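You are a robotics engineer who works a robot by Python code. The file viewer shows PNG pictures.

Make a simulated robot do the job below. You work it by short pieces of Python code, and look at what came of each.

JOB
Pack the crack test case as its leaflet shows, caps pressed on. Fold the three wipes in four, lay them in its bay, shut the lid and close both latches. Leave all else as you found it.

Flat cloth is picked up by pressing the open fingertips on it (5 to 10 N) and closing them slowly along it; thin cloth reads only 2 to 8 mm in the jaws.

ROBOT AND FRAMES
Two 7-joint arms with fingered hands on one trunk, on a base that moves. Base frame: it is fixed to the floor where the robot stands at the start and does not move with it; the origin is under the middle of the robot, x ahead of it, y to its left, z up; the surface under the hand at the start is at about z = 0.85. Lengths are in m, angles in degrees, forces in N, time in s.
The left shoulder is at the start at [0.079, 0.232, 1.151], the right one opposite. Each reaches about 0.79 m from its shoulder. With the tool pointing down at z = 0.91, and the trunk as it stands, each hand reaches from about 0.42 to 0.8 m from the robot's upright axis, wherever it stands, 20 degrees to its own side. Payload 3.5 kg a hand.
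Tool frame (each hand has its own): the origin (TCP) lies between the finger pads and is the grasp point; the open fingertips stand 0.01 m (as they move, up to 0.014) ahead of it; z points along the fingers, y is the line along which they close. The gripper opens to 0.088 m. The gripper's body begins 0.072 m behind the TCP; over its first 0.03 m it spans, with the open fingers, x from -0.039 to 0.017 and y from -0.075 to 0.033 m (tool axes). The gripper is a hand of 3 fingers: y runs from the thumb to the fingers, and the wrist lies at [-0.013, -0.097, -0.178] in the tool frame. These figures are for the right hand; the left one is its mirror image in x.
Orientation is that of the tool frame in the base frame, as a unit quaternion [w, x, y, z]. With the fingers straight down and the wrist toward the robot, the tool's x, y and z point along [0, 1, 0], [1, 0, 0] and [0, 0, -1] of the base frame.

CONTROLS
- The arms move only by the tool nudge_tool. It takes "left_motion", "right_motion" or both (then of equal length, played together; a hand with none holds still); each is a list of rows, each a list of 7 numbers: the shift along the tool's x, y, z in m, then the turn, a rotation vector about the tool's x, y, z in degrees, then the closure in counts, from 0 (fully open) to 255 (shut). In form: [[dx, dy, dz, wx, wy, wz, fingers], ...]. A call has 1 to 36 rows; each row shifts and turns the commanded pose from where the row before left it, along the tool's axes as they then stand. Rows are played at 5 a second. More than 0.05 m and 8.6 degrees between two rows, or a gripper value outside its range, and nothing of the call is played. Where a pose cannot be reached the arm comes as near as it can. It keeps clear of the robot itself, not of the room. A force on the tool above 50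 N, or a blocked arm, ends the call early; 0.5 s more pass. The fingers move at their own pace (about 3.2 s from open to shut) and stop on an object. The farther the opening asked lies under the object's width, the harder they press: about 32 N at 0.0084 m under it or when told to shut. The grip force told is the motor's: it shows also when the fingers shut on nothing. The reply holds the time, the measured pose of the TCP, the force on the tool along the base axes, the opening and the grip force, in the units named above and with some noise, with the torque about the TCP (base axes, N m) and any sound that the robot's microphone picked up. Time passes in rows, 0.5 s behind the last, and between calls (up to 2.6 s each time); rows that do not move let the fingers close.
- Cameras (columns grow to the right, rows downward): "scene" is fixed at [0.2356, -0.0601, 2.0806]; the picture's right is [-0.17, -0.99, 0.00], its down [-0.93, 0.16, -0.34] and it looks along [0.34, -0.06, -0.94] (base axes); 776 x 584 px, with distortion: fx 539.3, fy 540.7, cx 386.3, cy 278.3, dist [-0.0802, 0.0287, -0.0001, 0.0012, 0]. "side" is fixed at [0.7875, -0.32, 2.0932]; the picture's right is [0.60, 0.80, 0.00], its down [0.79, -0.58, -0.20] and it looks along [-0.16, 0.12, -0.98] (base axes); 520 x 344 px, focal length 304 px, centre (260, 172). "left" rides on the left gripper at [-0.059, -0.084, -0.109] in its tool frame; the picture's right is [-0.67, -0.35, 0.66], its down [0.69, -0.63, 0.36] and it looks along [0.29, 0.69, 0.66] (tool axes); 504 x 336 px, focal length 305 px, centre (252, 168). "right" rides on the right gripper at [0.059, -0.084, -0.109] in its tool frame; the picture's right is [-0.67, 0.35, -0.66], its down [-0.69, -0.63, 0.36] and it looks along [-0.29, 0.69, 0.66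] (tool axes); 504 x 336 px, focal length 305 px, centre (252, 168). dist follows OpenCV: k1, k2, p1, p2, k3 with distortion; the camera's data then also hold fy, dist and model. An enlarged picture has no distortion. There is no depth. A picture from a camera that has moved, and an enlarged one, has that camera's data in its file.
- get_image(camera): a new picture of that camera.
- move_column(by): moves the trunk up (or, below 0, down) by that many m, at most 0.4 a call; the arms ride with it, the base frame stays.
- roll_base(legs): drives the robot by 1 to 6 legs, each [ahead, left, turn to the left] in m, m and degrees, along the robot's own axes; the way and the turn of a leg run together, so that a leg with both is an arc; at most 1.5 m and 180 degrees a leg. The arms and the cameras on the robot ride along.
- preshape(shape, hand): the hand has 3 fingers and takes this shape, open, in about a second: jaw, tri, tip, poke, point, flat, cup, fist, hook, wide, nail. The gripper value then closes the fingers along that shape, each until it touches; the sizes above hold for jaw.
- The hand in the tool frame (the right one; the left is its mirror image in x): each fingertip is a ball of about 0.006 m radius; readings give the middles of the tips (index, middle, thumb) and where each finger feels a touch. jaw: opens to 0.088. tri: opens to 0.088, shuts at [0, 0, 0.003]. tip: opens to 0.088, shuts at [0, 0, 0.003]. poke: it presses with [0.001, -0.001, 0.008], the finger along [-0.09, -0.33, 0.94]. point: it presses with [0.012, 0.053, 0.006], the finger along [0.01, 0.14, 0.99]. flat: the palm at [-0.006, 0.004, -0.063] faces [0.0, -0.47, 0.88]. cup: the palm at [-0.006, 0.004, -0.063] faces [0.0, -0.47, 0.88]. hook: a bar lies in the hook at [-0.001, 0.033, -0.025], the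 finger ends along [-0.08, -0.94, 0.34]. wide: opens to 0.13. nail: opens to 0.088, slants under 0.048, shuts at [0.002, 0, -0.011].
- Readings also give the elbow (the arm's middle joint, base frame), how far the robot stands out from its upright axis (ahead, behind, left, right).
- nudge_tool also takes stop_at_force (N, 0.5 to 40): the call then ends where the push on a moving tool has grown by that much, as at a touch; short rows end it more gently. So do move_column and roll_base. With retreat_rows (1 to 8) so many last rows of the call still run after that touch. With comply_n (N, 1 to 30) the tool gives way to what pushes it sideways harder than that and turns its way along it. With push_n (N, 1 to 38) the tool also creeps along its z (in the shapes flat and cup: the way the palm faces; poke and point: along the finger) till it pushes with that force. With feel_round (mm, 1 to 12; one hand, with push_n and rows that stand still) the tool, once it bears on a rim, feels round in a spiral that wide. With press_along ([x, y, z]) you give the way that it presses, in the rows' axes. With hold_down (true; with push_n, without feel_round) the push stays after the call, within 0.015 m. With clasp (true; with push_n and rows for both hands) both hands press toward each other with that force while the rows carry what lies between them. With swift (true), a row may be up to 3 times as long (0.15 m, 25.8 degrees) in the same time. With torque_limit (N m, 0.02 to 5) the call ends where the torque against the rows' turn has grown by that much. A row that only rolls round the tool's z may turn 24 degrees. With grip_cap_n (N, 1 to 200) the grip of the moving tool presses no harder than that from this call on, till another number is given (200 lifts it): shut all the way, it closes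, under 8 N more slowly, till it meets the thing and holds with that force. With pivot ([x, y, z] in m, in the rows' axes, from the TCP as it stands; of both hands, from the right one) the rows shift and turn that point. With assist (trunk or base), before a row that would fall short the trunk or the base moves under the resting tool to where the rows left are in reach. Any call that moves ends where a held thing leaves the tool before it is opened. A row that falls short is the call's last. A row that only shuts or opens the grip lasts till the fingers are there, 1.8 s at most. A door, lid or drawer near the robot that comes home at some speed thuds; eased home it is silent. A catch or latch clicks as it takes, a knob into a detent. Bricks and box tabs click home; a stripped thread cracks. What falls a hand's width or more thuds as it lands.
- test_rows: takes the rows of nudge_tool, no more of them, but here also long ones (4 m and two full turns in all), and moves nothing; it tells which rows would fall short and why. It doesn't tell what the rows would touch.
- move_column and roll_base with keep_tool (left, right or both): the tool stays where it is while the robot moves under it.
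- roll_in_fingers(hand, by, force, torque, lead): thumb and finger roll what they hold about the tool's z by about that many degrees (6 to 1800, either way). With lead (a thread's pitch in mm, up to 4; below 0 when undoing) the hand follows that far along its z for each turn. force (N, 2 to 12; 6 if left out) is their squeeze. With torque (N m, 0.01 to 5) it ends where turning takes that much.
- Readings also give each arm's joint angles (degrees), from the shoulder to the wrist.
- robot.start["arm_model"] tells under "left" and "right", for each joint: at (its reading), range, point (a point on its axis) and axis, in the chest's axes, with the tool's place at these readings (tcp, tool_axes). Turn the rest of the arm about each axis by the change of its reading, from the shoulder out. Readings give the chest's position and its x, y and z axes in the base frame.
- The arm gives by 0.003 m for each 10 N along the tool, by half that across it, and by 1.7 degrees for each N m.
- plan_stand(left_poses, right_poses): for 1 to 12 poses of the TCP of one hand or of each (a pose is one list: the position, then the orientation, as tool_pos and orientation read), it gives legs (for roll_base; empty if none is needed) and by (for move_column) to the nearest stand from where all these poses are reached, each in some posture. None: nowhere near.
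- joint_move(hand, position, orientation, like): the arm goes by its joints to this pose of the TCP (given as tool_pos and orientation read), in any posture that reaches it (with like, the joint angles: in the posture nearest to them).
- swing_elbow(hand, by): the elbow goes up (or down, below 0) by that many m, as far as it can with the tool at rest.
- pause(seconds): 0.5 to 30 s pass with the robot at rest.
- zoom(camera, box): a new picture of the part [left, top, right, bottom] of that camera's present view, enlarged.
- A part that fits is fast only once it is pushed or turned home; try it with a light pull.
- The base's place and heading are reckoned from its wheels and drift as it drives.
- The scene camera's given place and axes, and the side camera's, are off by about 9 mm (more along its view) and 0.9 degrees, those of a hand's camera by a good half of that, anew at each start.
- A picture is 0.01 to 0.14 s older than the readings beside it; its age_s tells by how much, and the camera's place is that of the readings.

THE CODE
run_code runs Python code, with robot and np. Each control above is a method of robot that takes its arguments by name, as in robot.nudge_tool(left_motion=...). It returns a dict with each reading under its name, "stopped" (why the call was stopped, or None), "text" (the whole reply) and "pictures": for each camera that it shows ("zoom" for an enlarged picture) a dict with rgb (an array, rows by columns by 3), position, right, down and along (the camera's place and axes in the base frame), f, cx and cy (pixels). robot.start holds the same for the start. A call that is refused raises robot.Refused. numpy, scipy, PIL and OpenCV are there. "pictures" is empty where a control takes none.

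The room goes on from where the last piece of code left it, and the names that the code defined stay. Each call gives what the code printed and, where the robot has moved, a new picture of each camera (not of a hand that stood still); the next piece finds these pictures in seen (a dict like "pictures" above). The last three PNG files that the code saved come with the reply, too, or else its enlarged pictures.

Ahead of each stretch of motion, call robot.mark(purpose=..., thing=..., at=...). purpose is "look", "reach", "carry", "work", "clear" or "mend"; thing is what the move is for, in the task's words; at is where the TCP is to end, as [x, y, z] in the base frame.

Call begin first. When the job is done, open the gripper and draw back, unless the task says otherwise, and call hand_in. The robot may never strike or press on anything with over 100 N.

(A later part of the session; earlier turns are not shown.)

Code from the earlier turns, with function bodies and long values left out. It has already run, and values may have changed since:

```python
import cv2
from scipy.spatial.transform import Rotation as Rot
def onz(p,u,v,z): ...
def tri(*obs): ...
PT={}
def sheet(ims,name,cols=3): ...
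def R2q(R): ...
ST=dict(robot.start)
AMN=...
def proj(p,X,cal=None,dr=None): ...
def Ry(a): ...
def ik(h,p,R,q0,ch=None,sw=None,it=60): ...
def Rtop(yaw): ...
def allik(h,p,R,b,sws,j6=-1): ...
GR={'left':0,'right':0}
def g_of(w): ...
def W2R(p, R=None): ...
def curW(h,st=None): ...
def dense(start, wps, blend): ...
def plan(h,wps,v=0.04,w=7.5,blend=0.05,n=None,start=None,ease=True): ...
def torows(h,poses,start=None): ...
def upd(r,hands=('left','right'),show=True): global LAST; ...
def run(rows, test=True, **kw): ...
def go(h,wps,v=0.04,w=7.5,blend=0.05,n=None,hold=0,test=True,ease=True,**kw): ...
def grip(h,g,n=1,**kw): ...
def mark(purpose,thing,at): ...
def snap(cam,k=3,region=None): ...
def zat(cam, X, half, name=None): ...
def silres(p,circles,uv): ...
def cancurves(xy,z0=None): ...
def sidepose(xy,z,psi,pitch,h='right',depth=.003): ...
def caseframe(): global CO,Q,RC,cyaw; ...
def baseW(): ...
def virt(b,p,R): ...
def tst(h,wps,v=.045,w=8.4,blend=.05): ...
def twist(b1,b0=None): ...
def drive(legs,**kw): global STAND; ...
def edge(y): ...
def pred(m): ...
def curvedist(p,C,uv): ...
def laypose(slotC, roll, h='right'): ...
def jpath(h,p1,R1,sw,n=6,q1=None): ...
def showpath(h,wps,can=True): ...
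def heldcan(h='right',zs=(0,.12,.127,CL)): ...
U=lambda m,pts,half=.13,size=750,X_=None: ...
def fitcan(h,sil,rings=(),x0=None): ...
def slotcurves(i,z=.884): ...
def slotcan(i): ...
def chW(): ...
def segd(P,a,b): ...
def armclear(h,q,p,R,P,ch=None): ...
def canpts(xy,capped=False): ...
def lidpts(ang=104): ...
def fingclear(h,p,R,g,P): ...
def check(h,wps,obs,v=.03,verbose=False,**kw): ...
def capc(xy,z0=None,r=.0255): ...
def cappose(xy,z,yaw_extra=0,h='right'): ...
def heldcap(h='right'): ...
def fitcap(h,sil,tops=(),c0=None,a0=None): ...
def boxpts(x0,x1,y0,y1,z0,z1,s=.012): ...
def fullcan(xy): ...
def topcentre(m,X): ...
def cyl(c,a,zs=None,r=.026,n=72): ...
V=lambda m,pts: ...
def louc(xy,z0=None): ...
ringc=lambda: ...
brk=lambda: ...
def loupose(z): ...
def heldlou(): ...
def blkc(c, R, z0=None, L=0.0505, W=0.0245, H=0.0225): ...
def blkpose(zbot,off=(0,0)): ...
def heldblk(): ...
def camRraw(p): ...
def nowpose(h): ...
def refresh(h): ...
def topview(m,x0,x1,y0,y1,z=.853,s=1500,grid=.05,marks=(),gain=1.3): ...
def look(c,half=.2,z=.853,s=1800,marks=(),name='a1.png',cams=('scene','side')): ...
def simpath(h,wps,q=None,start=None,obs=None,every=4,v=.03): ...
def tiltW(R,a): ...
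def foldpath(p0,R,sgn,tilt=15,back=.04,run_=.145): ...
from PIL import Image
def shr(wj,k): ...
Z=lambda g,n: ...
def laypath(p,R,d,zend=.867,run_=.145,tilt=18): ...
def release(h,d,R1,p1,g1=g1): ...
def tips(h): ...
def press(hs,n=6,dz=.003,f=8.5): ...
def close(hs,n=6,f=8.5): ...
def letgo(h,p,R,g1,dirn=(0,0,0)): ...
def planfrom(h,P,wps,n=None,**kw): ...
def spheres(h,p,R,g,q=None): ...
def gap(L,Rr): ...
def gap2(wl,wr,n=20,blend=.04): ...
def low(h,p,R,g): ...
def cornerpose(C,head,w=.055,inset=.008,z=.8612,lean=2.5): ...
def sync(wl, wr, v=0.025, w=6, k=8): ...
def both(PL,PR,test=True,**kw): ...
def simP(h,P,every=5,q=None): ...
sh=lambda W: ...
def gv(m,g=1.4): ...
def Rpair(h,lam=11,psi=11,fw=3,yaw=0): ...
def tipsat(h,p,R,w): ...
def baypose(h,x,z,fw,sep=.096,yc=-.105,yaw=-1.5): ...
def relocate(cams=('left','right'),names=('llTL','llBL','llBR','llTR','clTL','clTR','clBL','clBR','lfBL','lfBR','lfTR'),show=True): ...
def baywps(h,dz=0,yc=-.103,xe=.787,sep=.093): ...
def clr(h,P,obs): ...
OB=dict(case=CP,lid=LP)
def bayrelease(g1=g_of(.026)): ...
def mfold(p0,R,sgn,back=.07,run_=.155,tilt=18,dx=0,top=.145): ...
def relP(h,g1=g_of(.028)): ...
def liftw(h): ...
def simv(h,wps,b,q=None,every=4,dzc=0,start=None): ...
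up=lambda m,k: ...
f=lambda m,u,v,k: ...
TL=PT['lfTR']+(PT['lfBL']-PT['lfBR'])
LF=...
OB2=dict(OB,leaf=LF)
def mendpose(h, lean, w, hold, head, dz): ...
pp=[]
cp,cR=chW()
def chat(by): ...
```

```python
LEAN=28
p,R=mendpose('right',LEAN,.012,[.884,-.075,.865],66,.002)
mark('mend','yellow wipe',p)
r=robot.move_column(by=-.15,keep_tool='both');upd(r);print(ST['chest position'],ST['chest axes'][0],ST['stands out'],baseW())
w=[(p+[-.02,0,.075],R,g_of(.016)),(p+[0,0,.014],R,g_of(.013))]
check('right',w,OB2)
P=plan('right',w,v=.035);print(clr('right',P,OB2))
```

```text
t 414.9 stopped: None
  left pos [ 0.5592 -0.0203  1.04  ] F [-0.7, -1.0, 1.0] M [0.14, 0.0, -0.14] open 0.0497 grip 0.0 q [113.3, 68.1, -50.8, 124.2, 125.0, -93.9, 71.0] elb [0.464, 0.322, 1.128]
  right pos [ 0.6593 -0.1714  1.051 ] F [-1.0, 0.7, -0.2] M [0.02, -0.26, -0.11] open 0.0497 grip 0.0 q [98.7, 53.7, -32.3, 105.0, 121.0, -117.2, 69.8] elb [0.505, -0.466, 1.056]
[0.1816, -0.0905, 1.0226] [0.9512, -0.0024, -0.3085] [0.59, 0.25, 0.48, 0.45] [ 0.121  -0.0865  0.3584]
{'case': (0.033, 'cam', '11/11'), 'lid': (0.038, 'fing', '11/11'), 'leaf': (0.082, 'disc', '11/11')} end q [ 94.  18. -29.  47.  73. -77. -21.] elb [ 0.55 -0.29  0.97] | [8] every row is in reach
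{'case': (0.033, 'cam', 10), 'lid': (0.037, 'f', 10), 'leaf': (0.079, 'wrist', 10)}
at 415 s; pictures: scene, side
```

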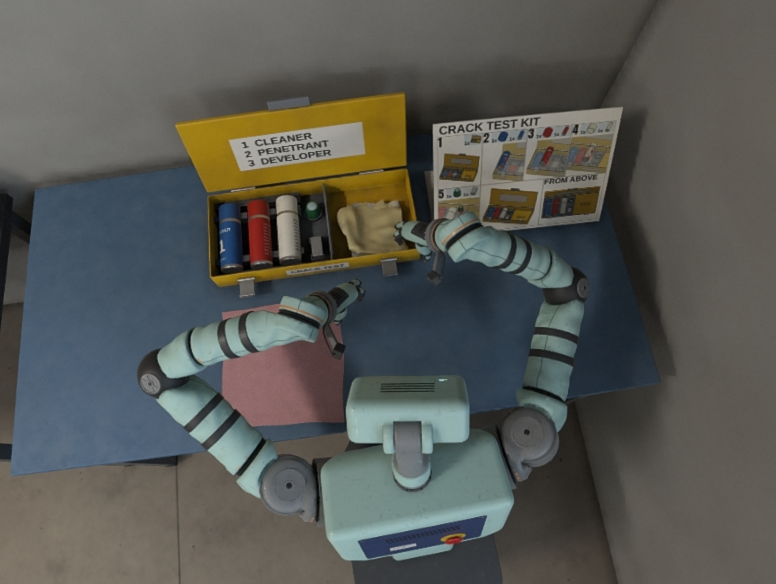

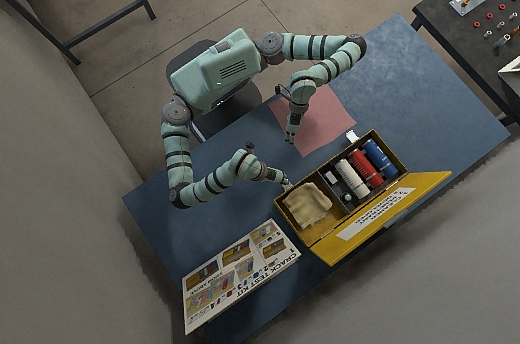

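```python
LEAN=26
p,R=mendpose('right',LEAN,.012,[.884,-.075,.865],66,.002)
go('right',[(p+[-.02,0,.075],R,g_of(.016)),(p+[0,0,.012],R,g_of(.013))],v=.035,hold=1)
print(tips('right'),ST['right_fingertips'])
X=np.array([.88,-.09,.872])
mS=zat('scene',X,.05);mD=zat('side',X,.05);mR=zat('right',X,.04)
def ann(m,k,pts):
    im=up(m,k).copy()
    for P_,c in pts:
        u,v=proj(m,np.array(P_));cv2.circle(im,(int((u+.5)*k),int((v+.5)*k)),5,c,2)
    return im
T=tips('right');pts=[(t,(255,0,255)) for t in T]+[([t[0],t[1],.867],(0,255,0)) for t in T]
sheet([cv2.resize(ann(mS,1.5,pts),(950,700)),cv2.resize(ann(mD,2,pts),(950,700))],'b1.png',2);Image.fromarray(ann(mR,2.5,pts)).save('b2.png')
```

```text
t 418.2 stopped: None
  right pos [ 0.8827 -0.088   0.8812] F [-1.2, 0.3, 0.2] M [0.16, -0.22, -0.15] open 0.0127 grip 0.0 q [95.0, 18.2, -30.3, 45.4, 74.8, -77.6, -20.1] elb [0.537, -0.302, 0.981]
  >> right joints allow a turn about the tool's z of: [110.0, -10.0]
[[ 0.8844 -0.0759  0.8757]
 [ 0.8968 -0.0802  0.8813]
 [ 0.8791 -0.1007  0.8793]] [[0.0049, 0.0119, 0.0038], [-0.0094, 0.0125, 0.004], [-0.0004, -0.0131, 0.0023]]
at 418 s; pictures: scene, right, side, b1.png, b2.png
```

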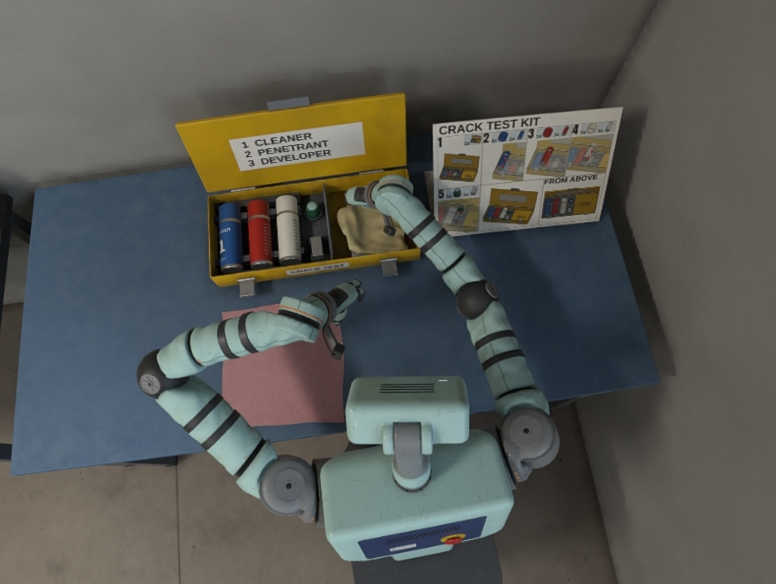

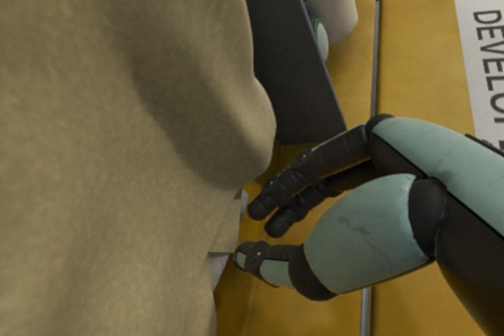

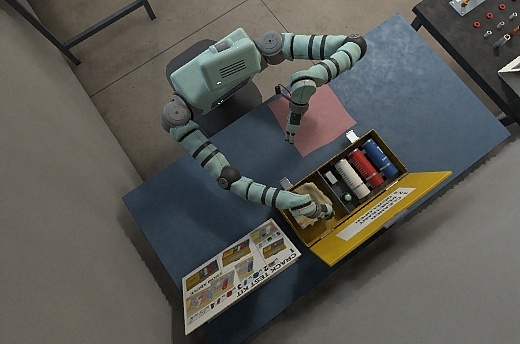

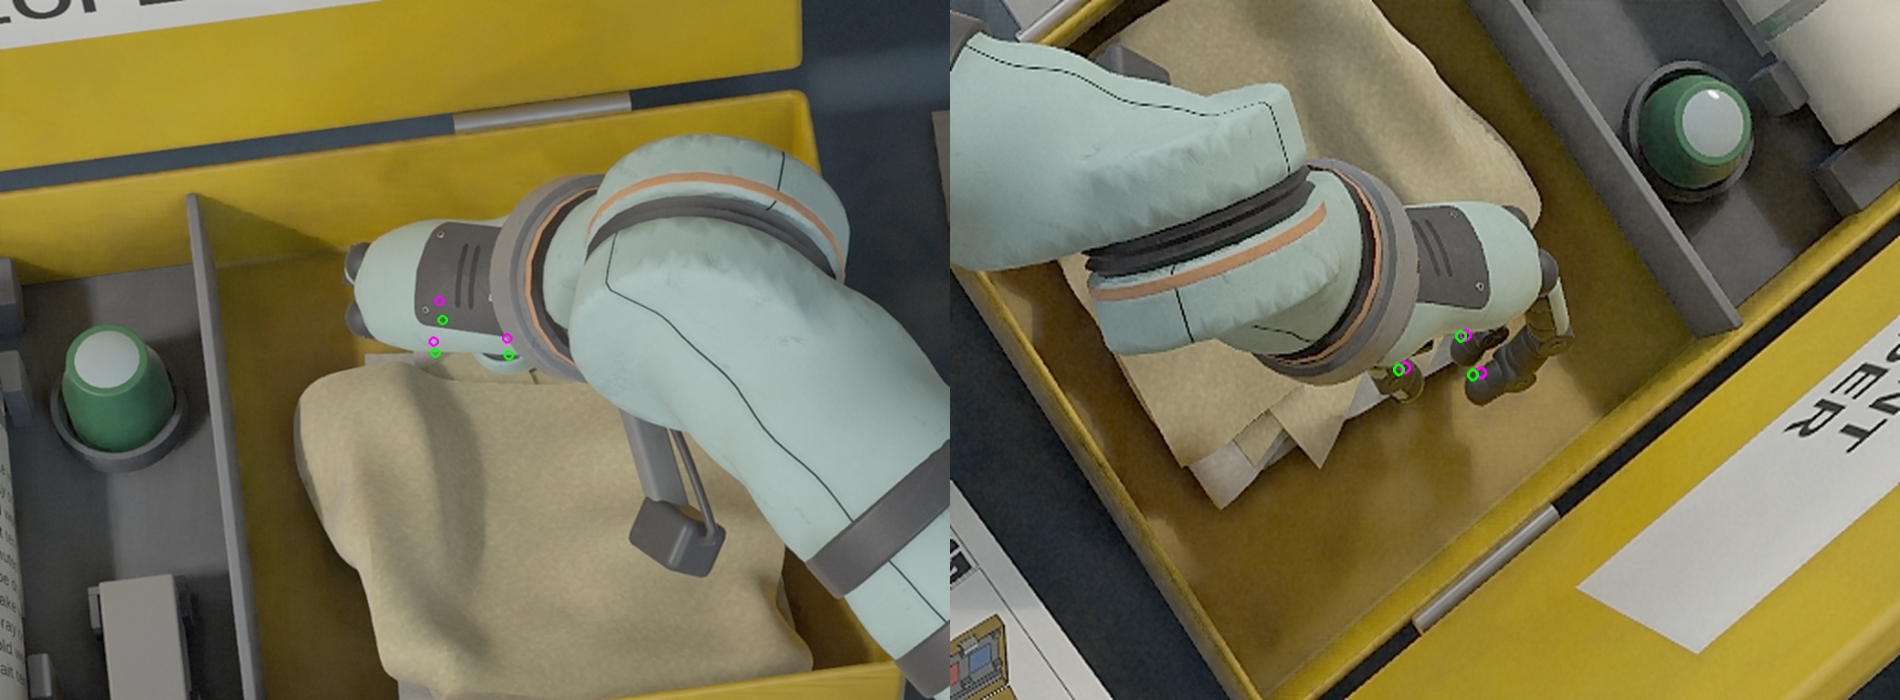

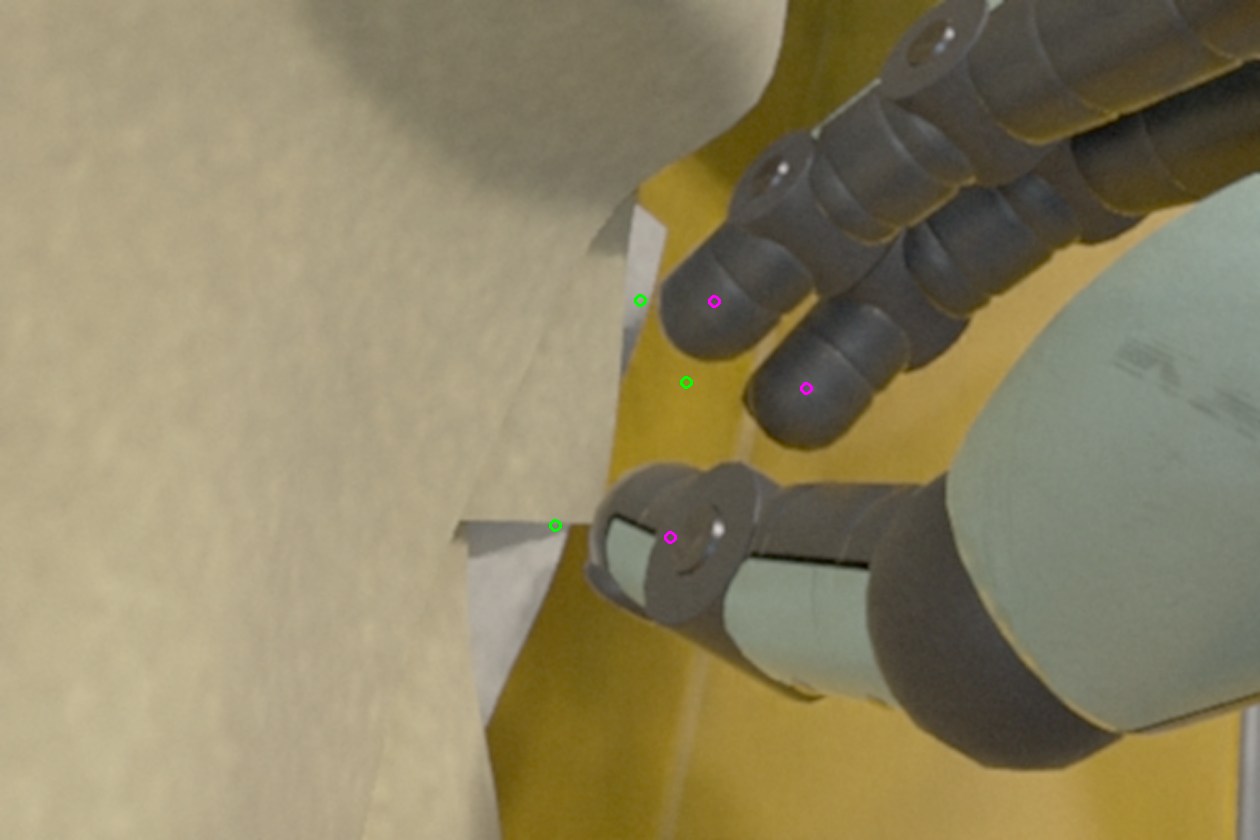

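```python
for nm,uv,z in(('Atip',(605,524),.868),('Arb',(458,521),.869),('Al',(625,300),.869),('w1',(665,229),.866),('w1b',(637,203),.866),('w1edge',(626,372),.866),('Bedge',(487,730),.868)):
    print(nm,np.round(onz(mR,uv[0]/2.5,uv[1]/2.5,z),4))
print(np.round(tri(f(mR,665,229,2.5),f(mS,366*1164/950,353*876/700,1.5))[0],4))
print(np.round(mR['position'],3))
```

```text
Atip [ 0.886  -0.0986  0.868 ]
Arb [ 0.8622 -0.105   0.869 ]
Al [ 0.8789 -0.0782  0.869 ]
w1 [ 0.8878 -0.0664  0.866 ]
w1b [ 0.8814 -0.0663  0.866 ]
w1edge [ 0.8866 -0.083   0.866 ]
Bedge [ 0.875  -0.1194  0.868 ]
[ 0.8978 -0.0562  0.856 ]
[ 0.756 -0.138  0.957]
at 418 s; pictures: none, as the robot has not moved
```

```python
print(ST['left_fingertips'])
HOLD=np.array([.8825,-.0715,.866])
p,R=mendpose('right',LEAN,.012,HOLD,62,.0008)
go('right',[(p+[0,0,.007],R),(p+[0,0,.002],R)],v=.005,w=3,blend=.002,ease=False)
dn=(R.T@[0,0,-1.]).tolist()
r=run({'right':Z(GR['right'],7)},False,push_n=6,press_along=dn)
print(tips('right'),[l for l in r['text'].split('\n') if 'mean' in l or 'touch' in l])
mD=zat('side',X,.05);mR=zat('right',X,.04)
sheet([cv2.resize(up(mD,2),(950,640)),cv2.resize(up(mR,2),(950,640))],'b1.png',2)
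```

```text
[[-0.0045, 0.0308, 0.0026], [0.0103, 0.0306, 0.0037], [-0.0009, -0.0311, 0.0033]]
t 419.2 stopped: None
  right pos [ 0.8802 -0.0835  0.8721] F [-2.0, 0.2, 0.7] M [0.15, -0.23, -0.1] open 0.0127 grip 0.0 q [92.3, 18.6, -30.7, 49.4, 71.9, -75.2, -14.2] elb [0.5351, -0.308, 0.967]
  >> right joints allow a turn about the tool's z of: [100.0, -20.0]
t 420.8 stopped: None
  right pos [ 0.8797 -0.0834  0.8678] F [-1.5, 0.2, 6.3] M [0.12, -0.16, -0.17] open 0.0109 grip 0.1 q [91.9, 18.4, -30.8, 49.3, 71.5, -74.5, -14.5] elb [0.534, -0.308, 0.964]
  >> right joints allow a turn about the tool's z of: [100.0, -20.0]
[[ 0.882  -0.0709  0.8636]
 [ 0.8943 -0.0766  0.8683]
 [ 0.8753 -0.0962  0.8646]] ['left_mean force: [-1.41, 0.2, 1.04]', 'right_mean force: [-1.61, 0.24, 4.11]']
at 421 s; pictures: scene, right, side, b1.png
```

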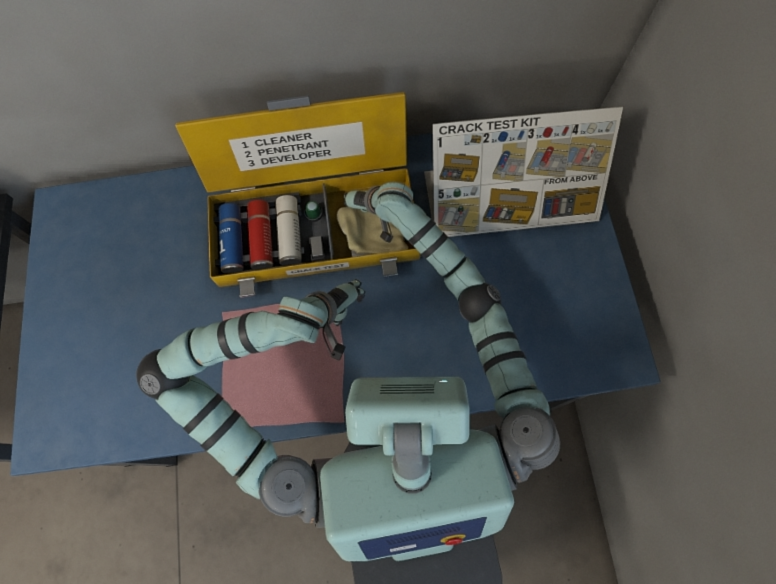

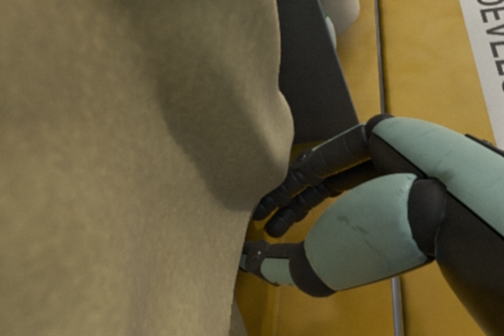

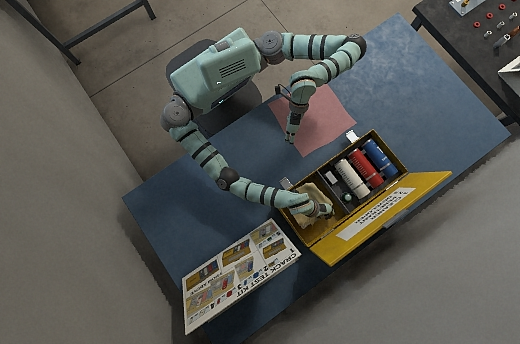

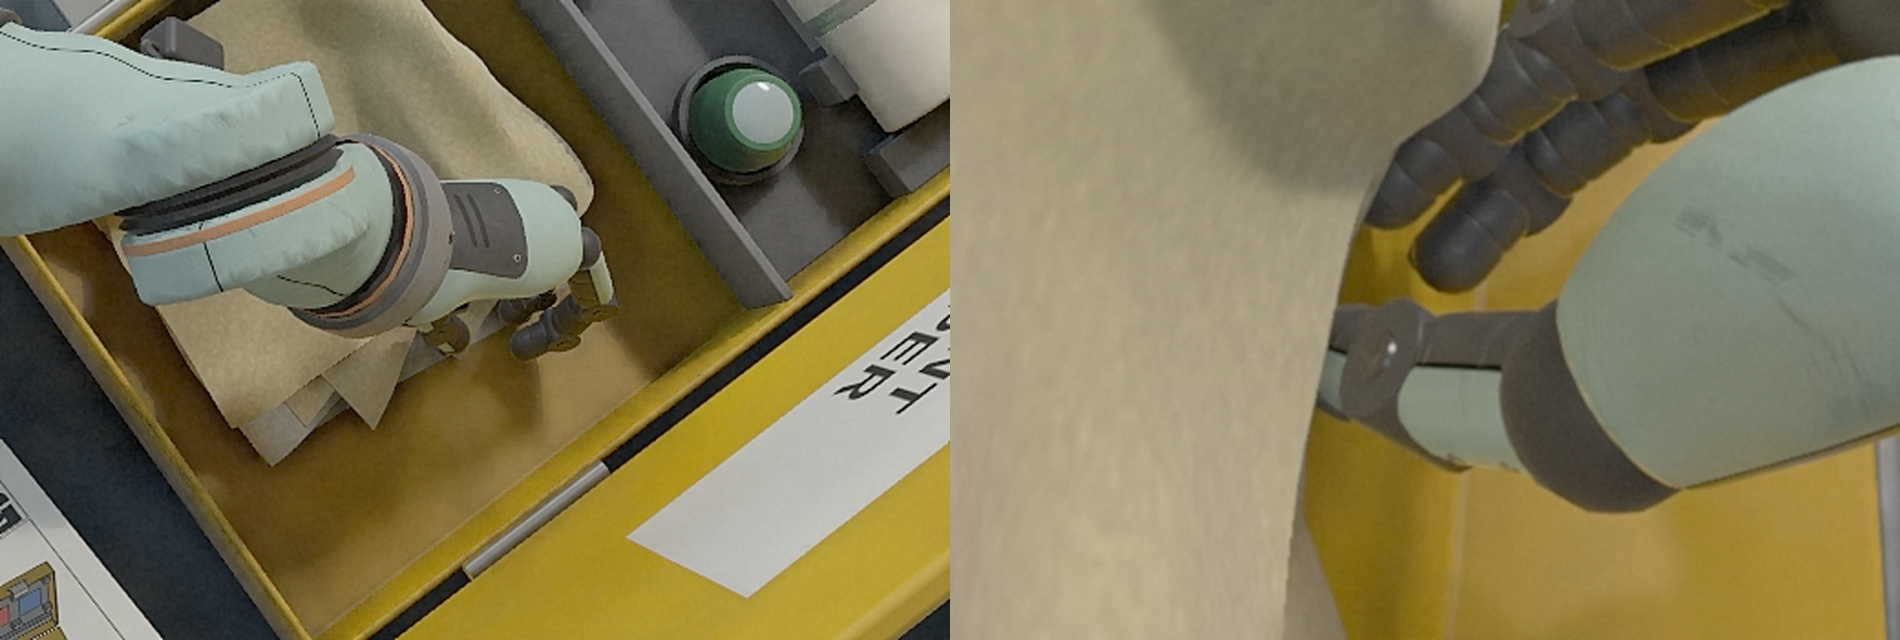

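```python
print(ST['right_fingertips'],ST.get('right_touch'));print(LAST['text'])
print(curW('right')[1].round(3),R.round(3))
```

```text
[[0.0048, 0.0121, 0.0031], [-0.0094, 0.0125, 0.004], [-0.0004, -0.0135, 0.003]] [None, [-0.0086, 0.0027, 0.0051], None]
time: 420.8
left_tool_pos: [0.5542, -0.0266, 1.039]
left_orientation: [0.0, 0.926, 0.377, -0.001]
left_ft_force: [-1.2, 0.3, 1.0]
left_mean force: [-1.41, 0.2, 1.04]
left_moment: [0.02, -0.04, -0.2]
left_opening: 0.0497
left_grip_force: 0.1
left_shape: jaw
left_fingertips: [[-0.0045, 0.0308, 0.0026], [0.0103, 0.0306, 0.0037], [-0.0009, -0.0311, 0.0033]]
left_joint angles: [112.9, 68.1, -50.9, 124.3, 124.7, -93.7, 70.9]
left_elbow: [0.464, 0.3219, 1.127]
right_tool_pos: [0.874, -0.0945, 0.8678]
right_orientation: [0.197, 0.227, 0.953, -0.023]
right_ft_force: [-1.5, 0.2, 6.3]
right_mean force: [-1.61, 0.24, 4.11]
right_moment: [0.12, -0.16, -0.17]
right_opening: 0.0109
right_grip_force: 0.1
right_shape: jaw
right_fingertips: [[0.0048, 0.0121, 0.0031], [-0.0094, 0.0125, 0.004], [-0.0004, -0.0135, 0.003]]
right_joint angles: [91.9, 18.4, -30.8, 49.3, 71.5, -74.5, -14.5]
right_elbow: [0.534, -0.308, 0.964]
right joints allow a turn about the tool's z of: [100.0, -20.0]
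trunk travel left (down, up): [-0.113, 0.342]
robot x, y, heading: [0.1154, -0.0875, -0.4]
stands out: [0.79, 0.25, 0.48, 0.3]
chest position: [0.1805, -0.09, 1.0236]
chest axes: [[0.9519, -0.0026, -0.3064], [0.0025, 1.0, -0.0006], [0.3064, -0.0002, 0.9519]]
[[-0.825  0.43   0.367]
 [ 0.413  0.902 -0.129]
 [-0.386  0.046 -0.921]] [[-0.823  0.432  0.369]
 [ 0.414  0.901 -0.13 ]
 [-0.389  0.046 -0.92 ]]
at 421 s; pictures: none, as the robot has not moved
```

```python
def dragrows(w0,w1,n):
    S=lambda w:(w-.013)/(.066-.013)
    Q=[(*mendpose('right',LEAN,w,HOLD,62+16*S(w),.0008+.002*S(w)**1.5),g_of(w)) for w in np.linspace(w0,w1,n+1)]
    return torows('right',Q[1:],start=Q[0][:2]),Q
rows,Q=dragrows(.013,.036,6)
dn=(Q[3][1].T@[0,0,-1.]).tolist()
r=run({'right':rows+Z(rows[-1][6],1)},False,push_n=6,press_along=dn)
print(tips('right'),[l for l in r['text'].split('\n') if 'mean' in l or 'touch' in l])
X=np.array([.86,-.11,.872])
mD=zat('side',X,.07);mS=zat('scene',X,.09)
sheet([cv2.resize(up(mD,2),(950,640)),cv2.resize(up(mS,2),(950,640))],'b1.png',2)
```

```text
t 422.7 stopped: None
  right pos [ 0.8781 -0.0933  0.8667] F [-0.6, 1.2, 4.8] M [0.43, -0.14, -0.16] open 0.0281 grip 8.8 q [91.1, 19.7, -29.4, 49.7, 76.0, -76.4, -23.1] elb [0.534, -0.316, 0.962]
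  >> right joints allow a turn about the tool's z of: [120.0, -20.0]
[[ 0.8821 -0.0762  0.8636]
 [ 0.8922 -0.0796  0.8687]
 [ 0.8734 -0.1038  0.8662]] []
at 423 s; pictures: scene, right, side, b1.png
```

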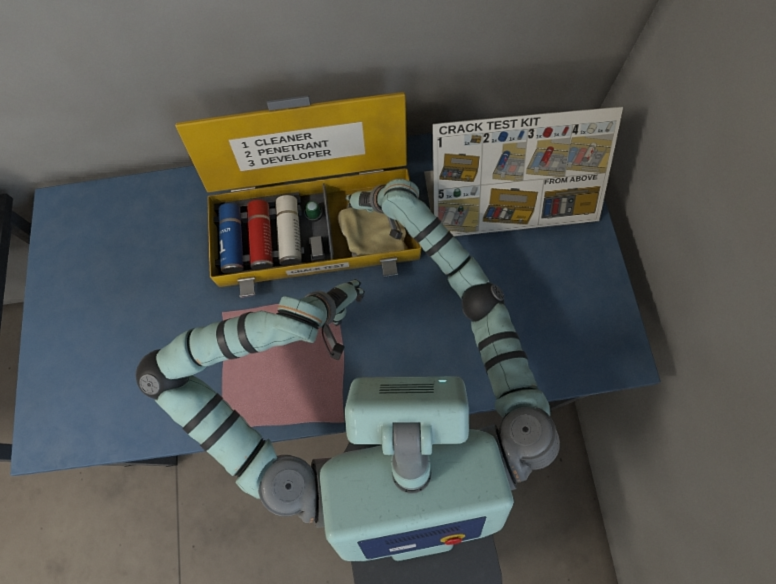

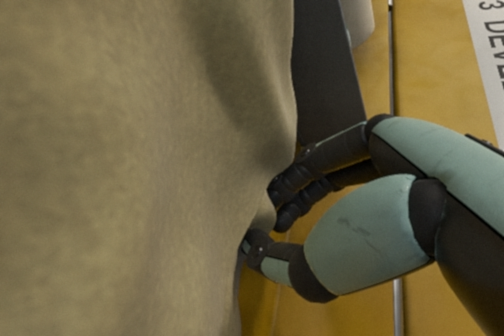

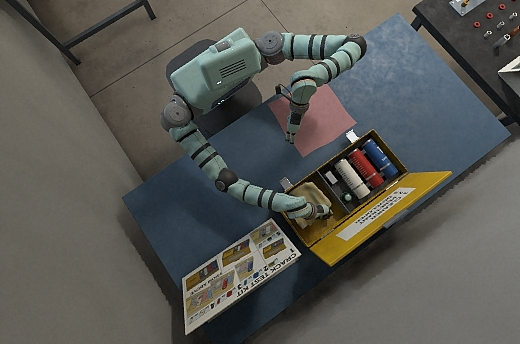

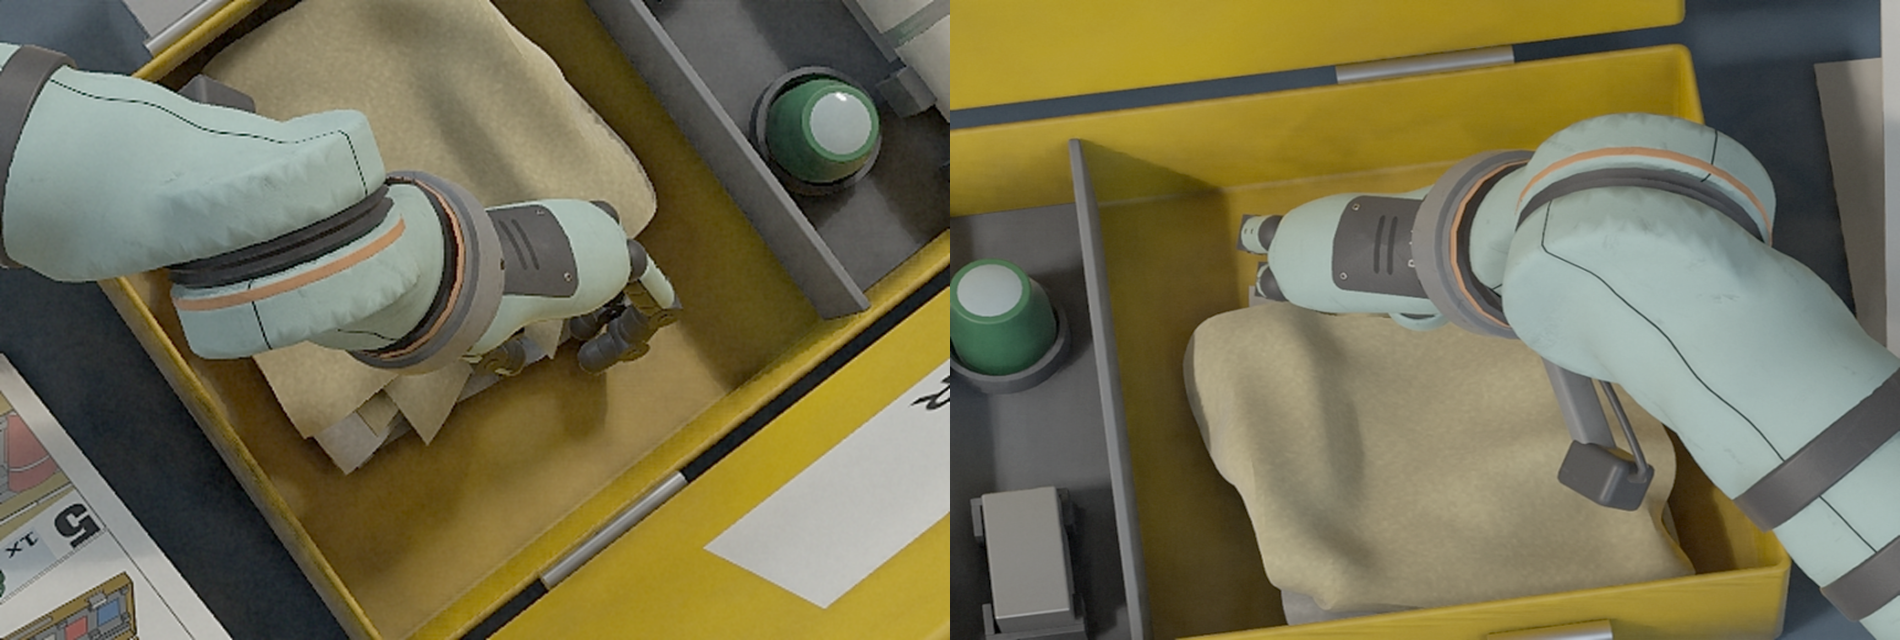

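```python
X=np.array([.88,-.095,.868])
mD=zat('side',X,.03);mR=zat('right',X,.03)
Image.fromarray(up(mD,3)).save('b1.png');Image.fromarray(up(mR,3)).save('b2.png');print(ST['right_fingertips'],LAST.get('right_touch'))
```

```text
[[0.0031, 0.0174, 0.0024], [-0.0087, 0.0176, 0.0021], [0.001, -0.0115, -0.0002]] None
at 423 s; pictures: b1.png, b2.png
```

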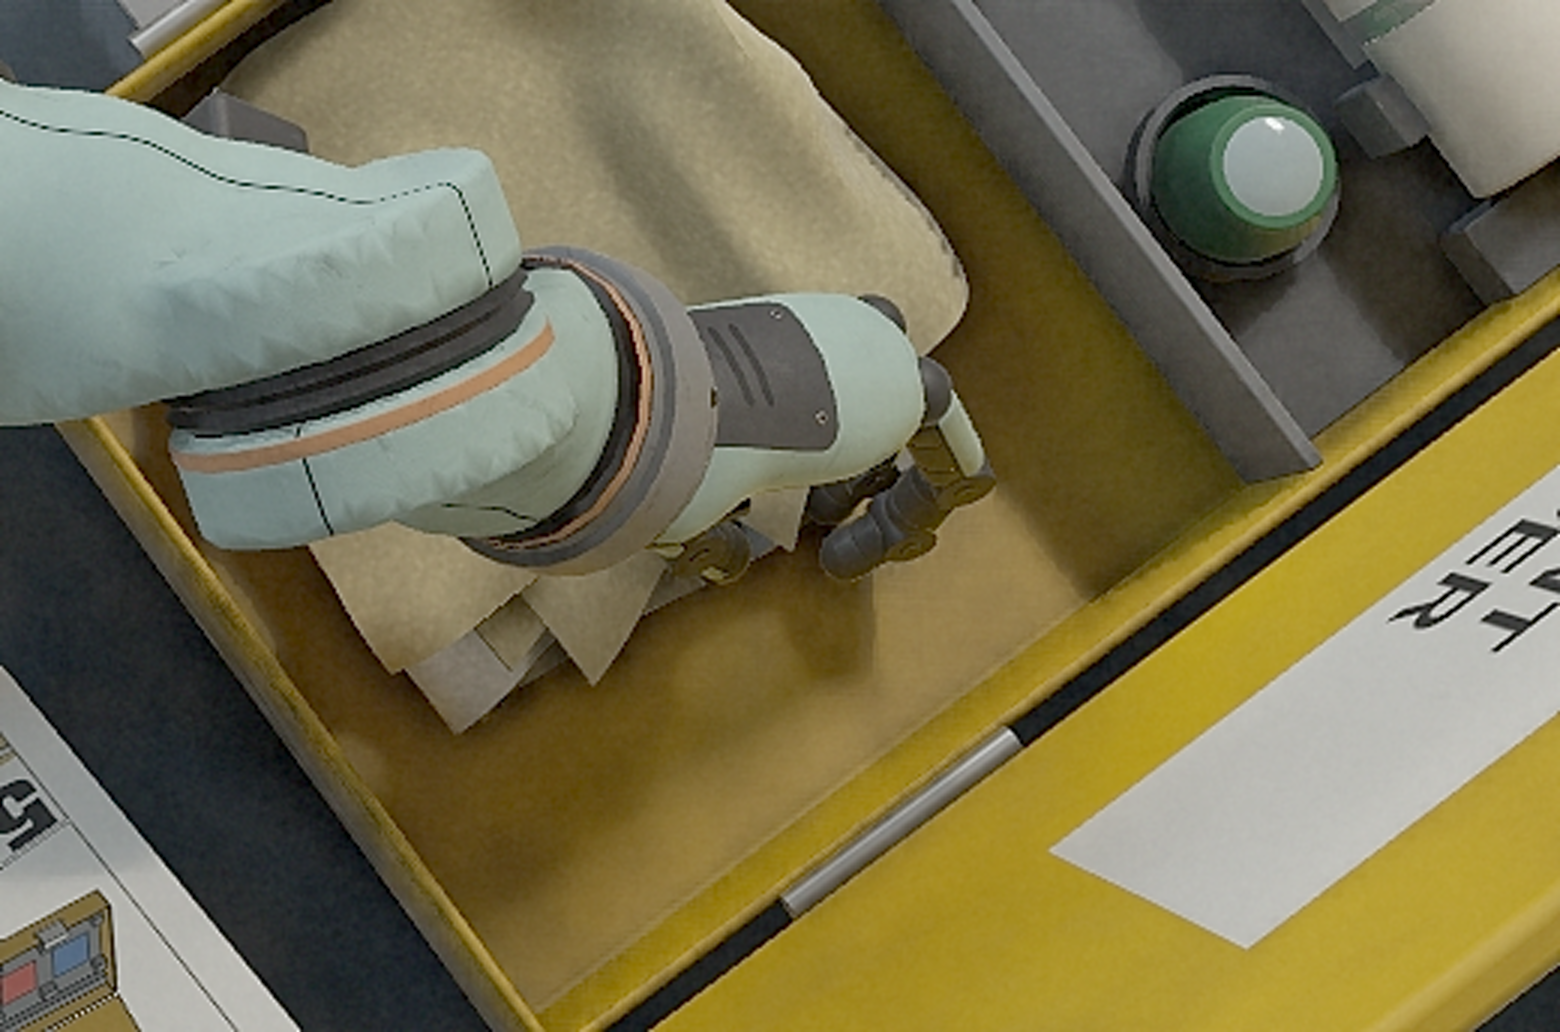

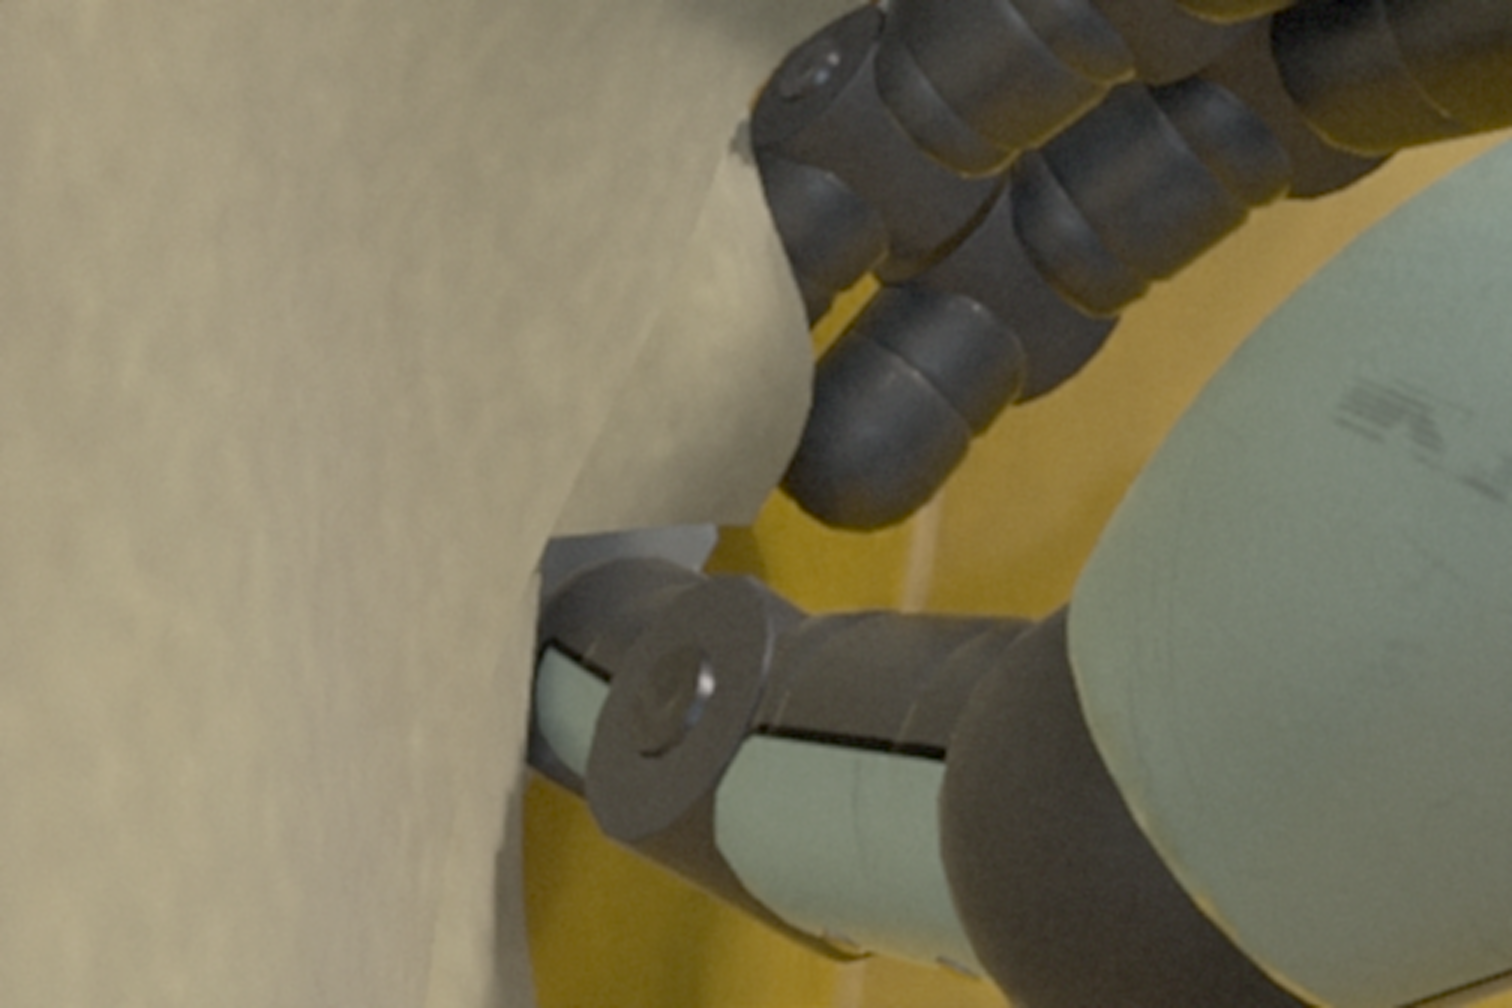

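```python
p,R=curW('right')
P=[(p+[0,0,-.001],R,g_of(.026)),(p+[0,0,.001],R,g_of(.026)),(p+[0,0,.004],R,g_of(.026)),(p+[0,.001,.0065],R,g_of(.026))]
run({'right':torows('right',P)+Z(g_of(.026),1)},False)
print(tips('right'))
X=np.array([.88,-.095,.868])
mD=zat('side',X,.03);mR=zat('right',X,.035);mS=zat('scene',X,.03)
T=tips('right');pts=[(t,(255,0,255)) for t in T]
Image.fromarray(ann(mD,3,pts)).save('b1.png');Image.fromarray(ann(mR,3,pts)).save('b2.png')
```

```text
t 425.4 stopped: None
  right pos [ 0.8778 -0.0937  0.8718] F [-1.0, 0.0, 1.5] M [0.22, 0.0, -0.13] open 0.027 grip 0.1 q [91.6, 19.8, -29.3, 49.8, 76.3, -77.3, -22.5] elb [0.535, -0.315, 0.965]
  >> right joints allow a turn about the tool's z of: [120.0, -20.0]
[[ 0.8803 -0.074   0.8677]
 [ 0.8931 -0.0788  0.8731]
 [ 0.8716 -0.1123  0.869 ]]
at 425 s; pictures: scene, right, side, b1.png, b2.png
```

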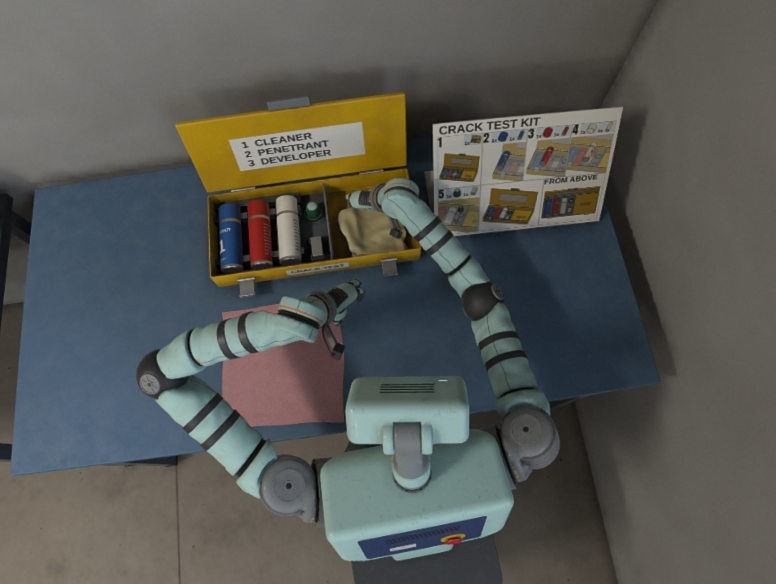

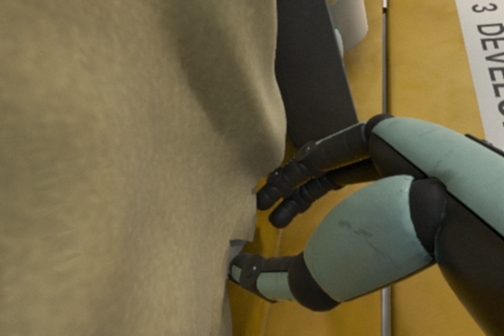

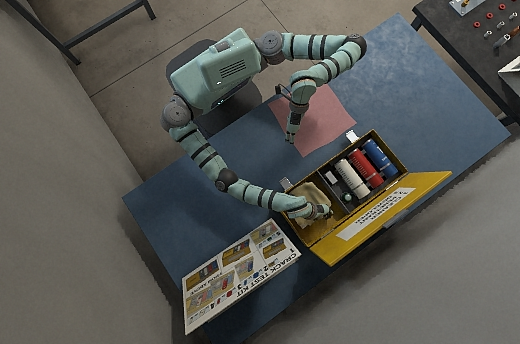

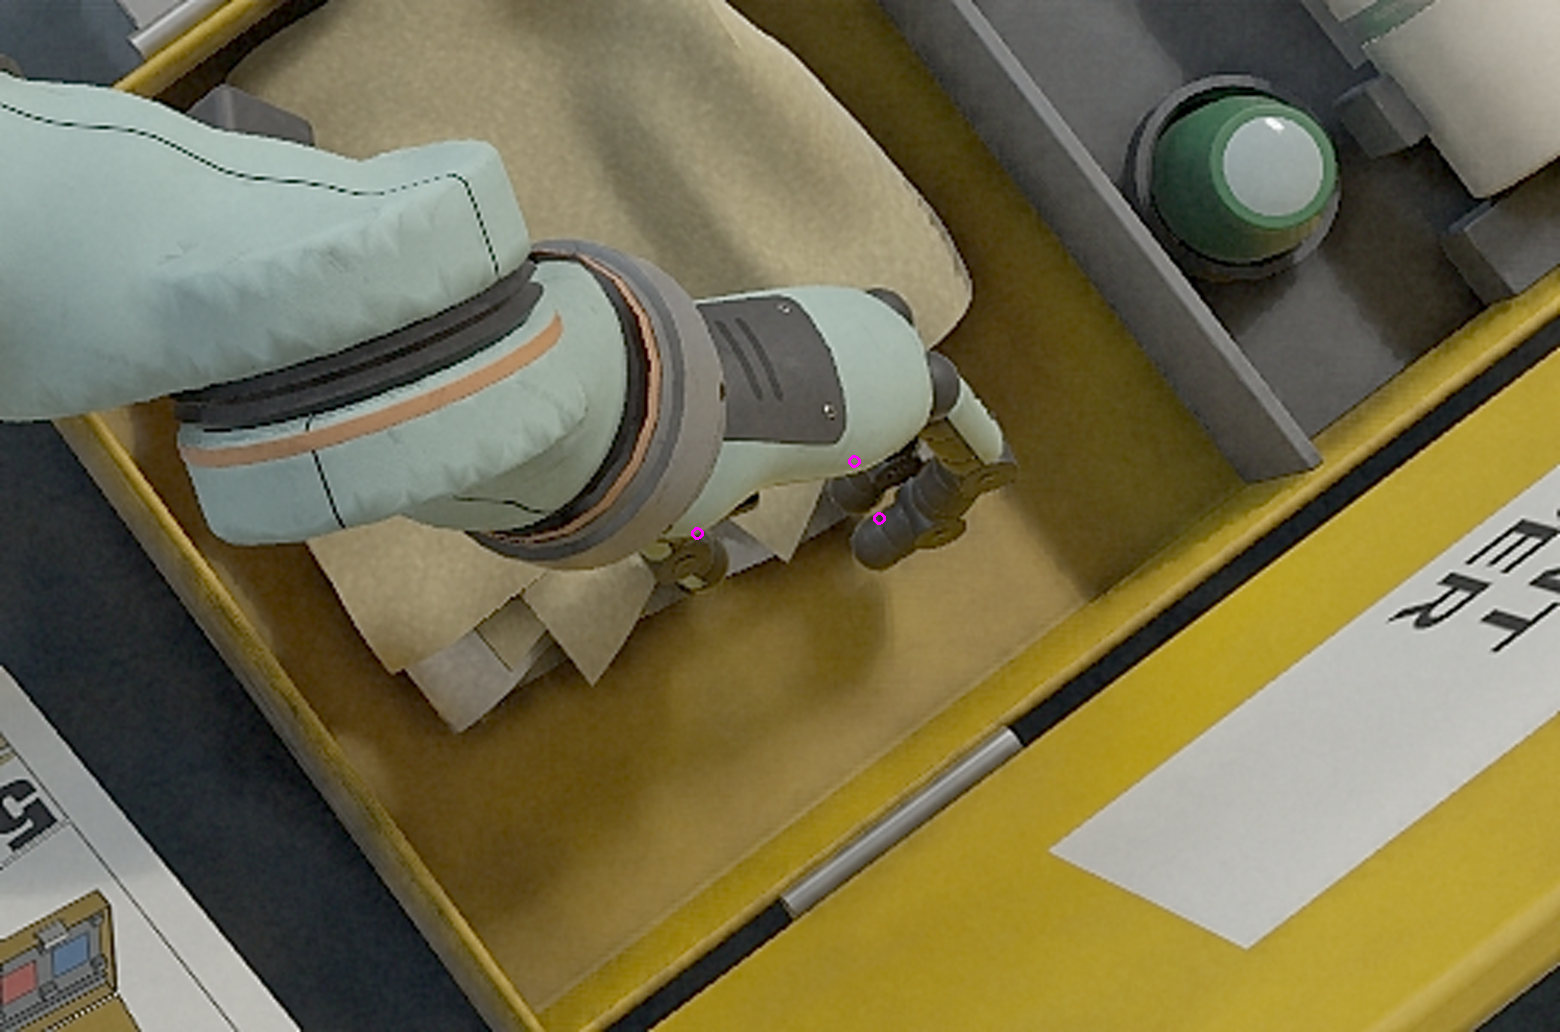

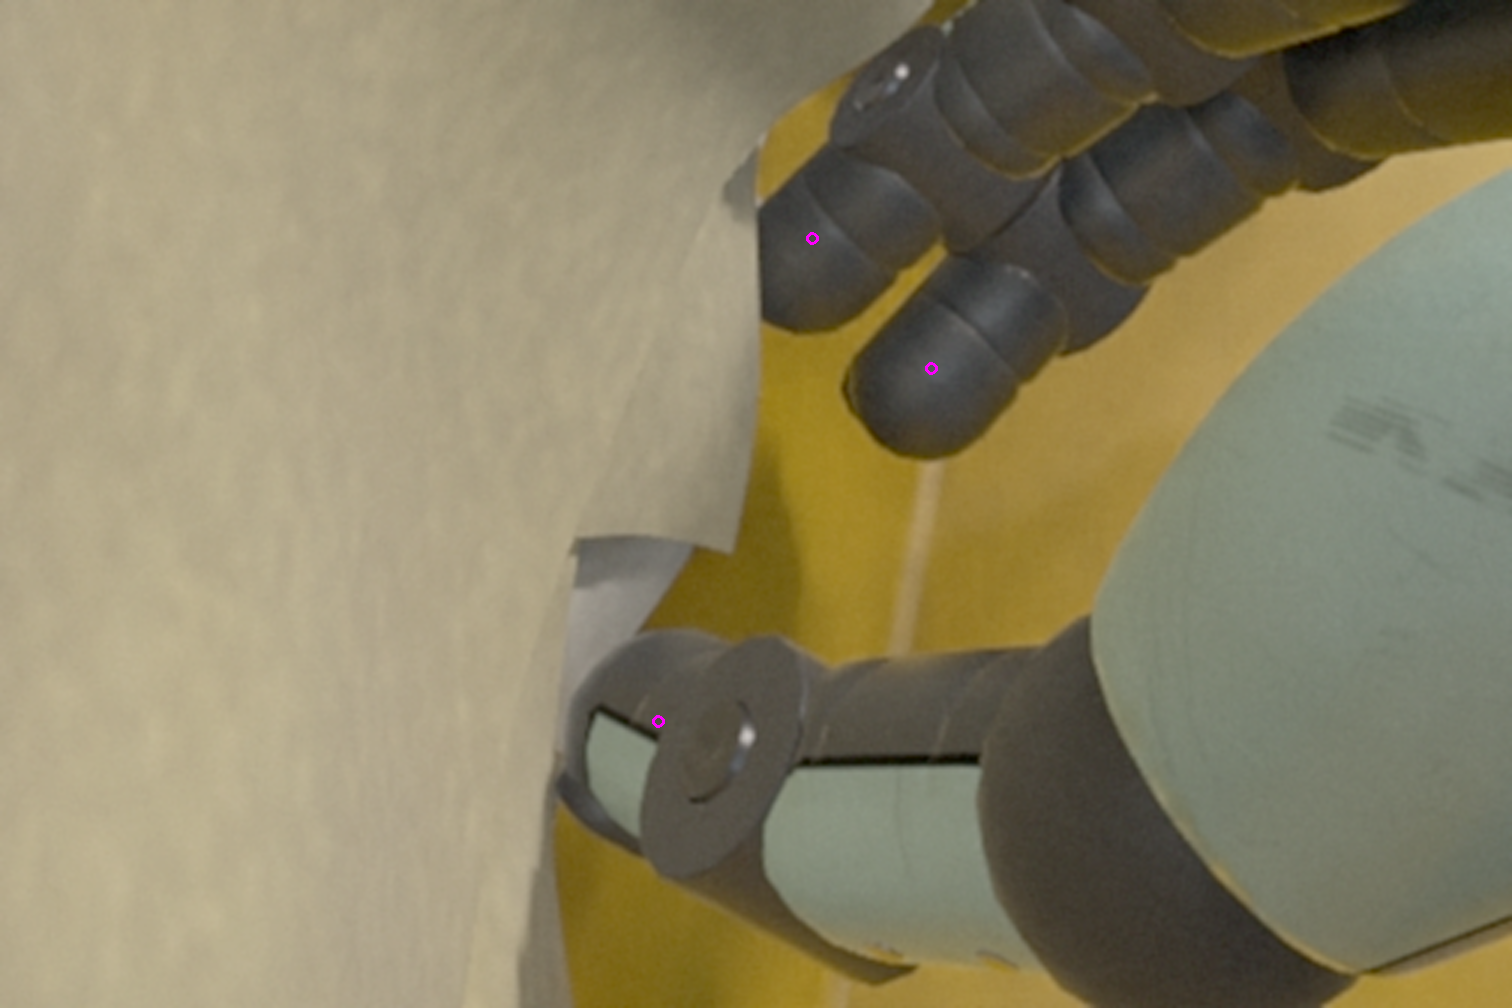

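```python
Xt,er=tri(f(mD,789,562,3),f(mR,732,553,3));print(Xt,er)
p,R=curW('right')
p1=p+[-.002,.003,.002]
gs=np.linspace(GR['right'],255,8)[1:]
P=[(p+(p1-p)*min(1,(i+1)/2),R,g) for i,g in enumerate(gs)]
run({'right':torows('right',P)+Z(255,2)},False)
print(tips('right'),LAST.get('right_touch'))
mD=zat('side',X,.03);mR=zat('right',X,.035)
Image.fromarray(up(mD,3)).save('b1.png');Image.fromarray(up(mR,3)).save('b2.png')
```

```text
[ 0.889  -0.0971  0.8617] [0.001561502000871438, 0.0015615020008714088]
t 428.6 stopped: None
  right pos [ 0.876  -0.0902  0.8737] F [-1.0, -0.1, 1.2] M [0.16, -0.09, 0.0] open 0.0 grip 32.0 q [91.8, 19.6, -29.5, 50.2, 76.1, -77.6, -21.8] elb [0.535, -0.314, 0.966]
  >> right joints allow a turn about the tool's z of: [120.0, -20.0]
[[ 0.8728 -0.0889  0.8688]
 [ 0.8841 -0.0946  0.8747]
 [ 0.8782 -0.0888  0.8726]] None
at 429 s; pictures: scene, right, side, b1.png, b2.png
```

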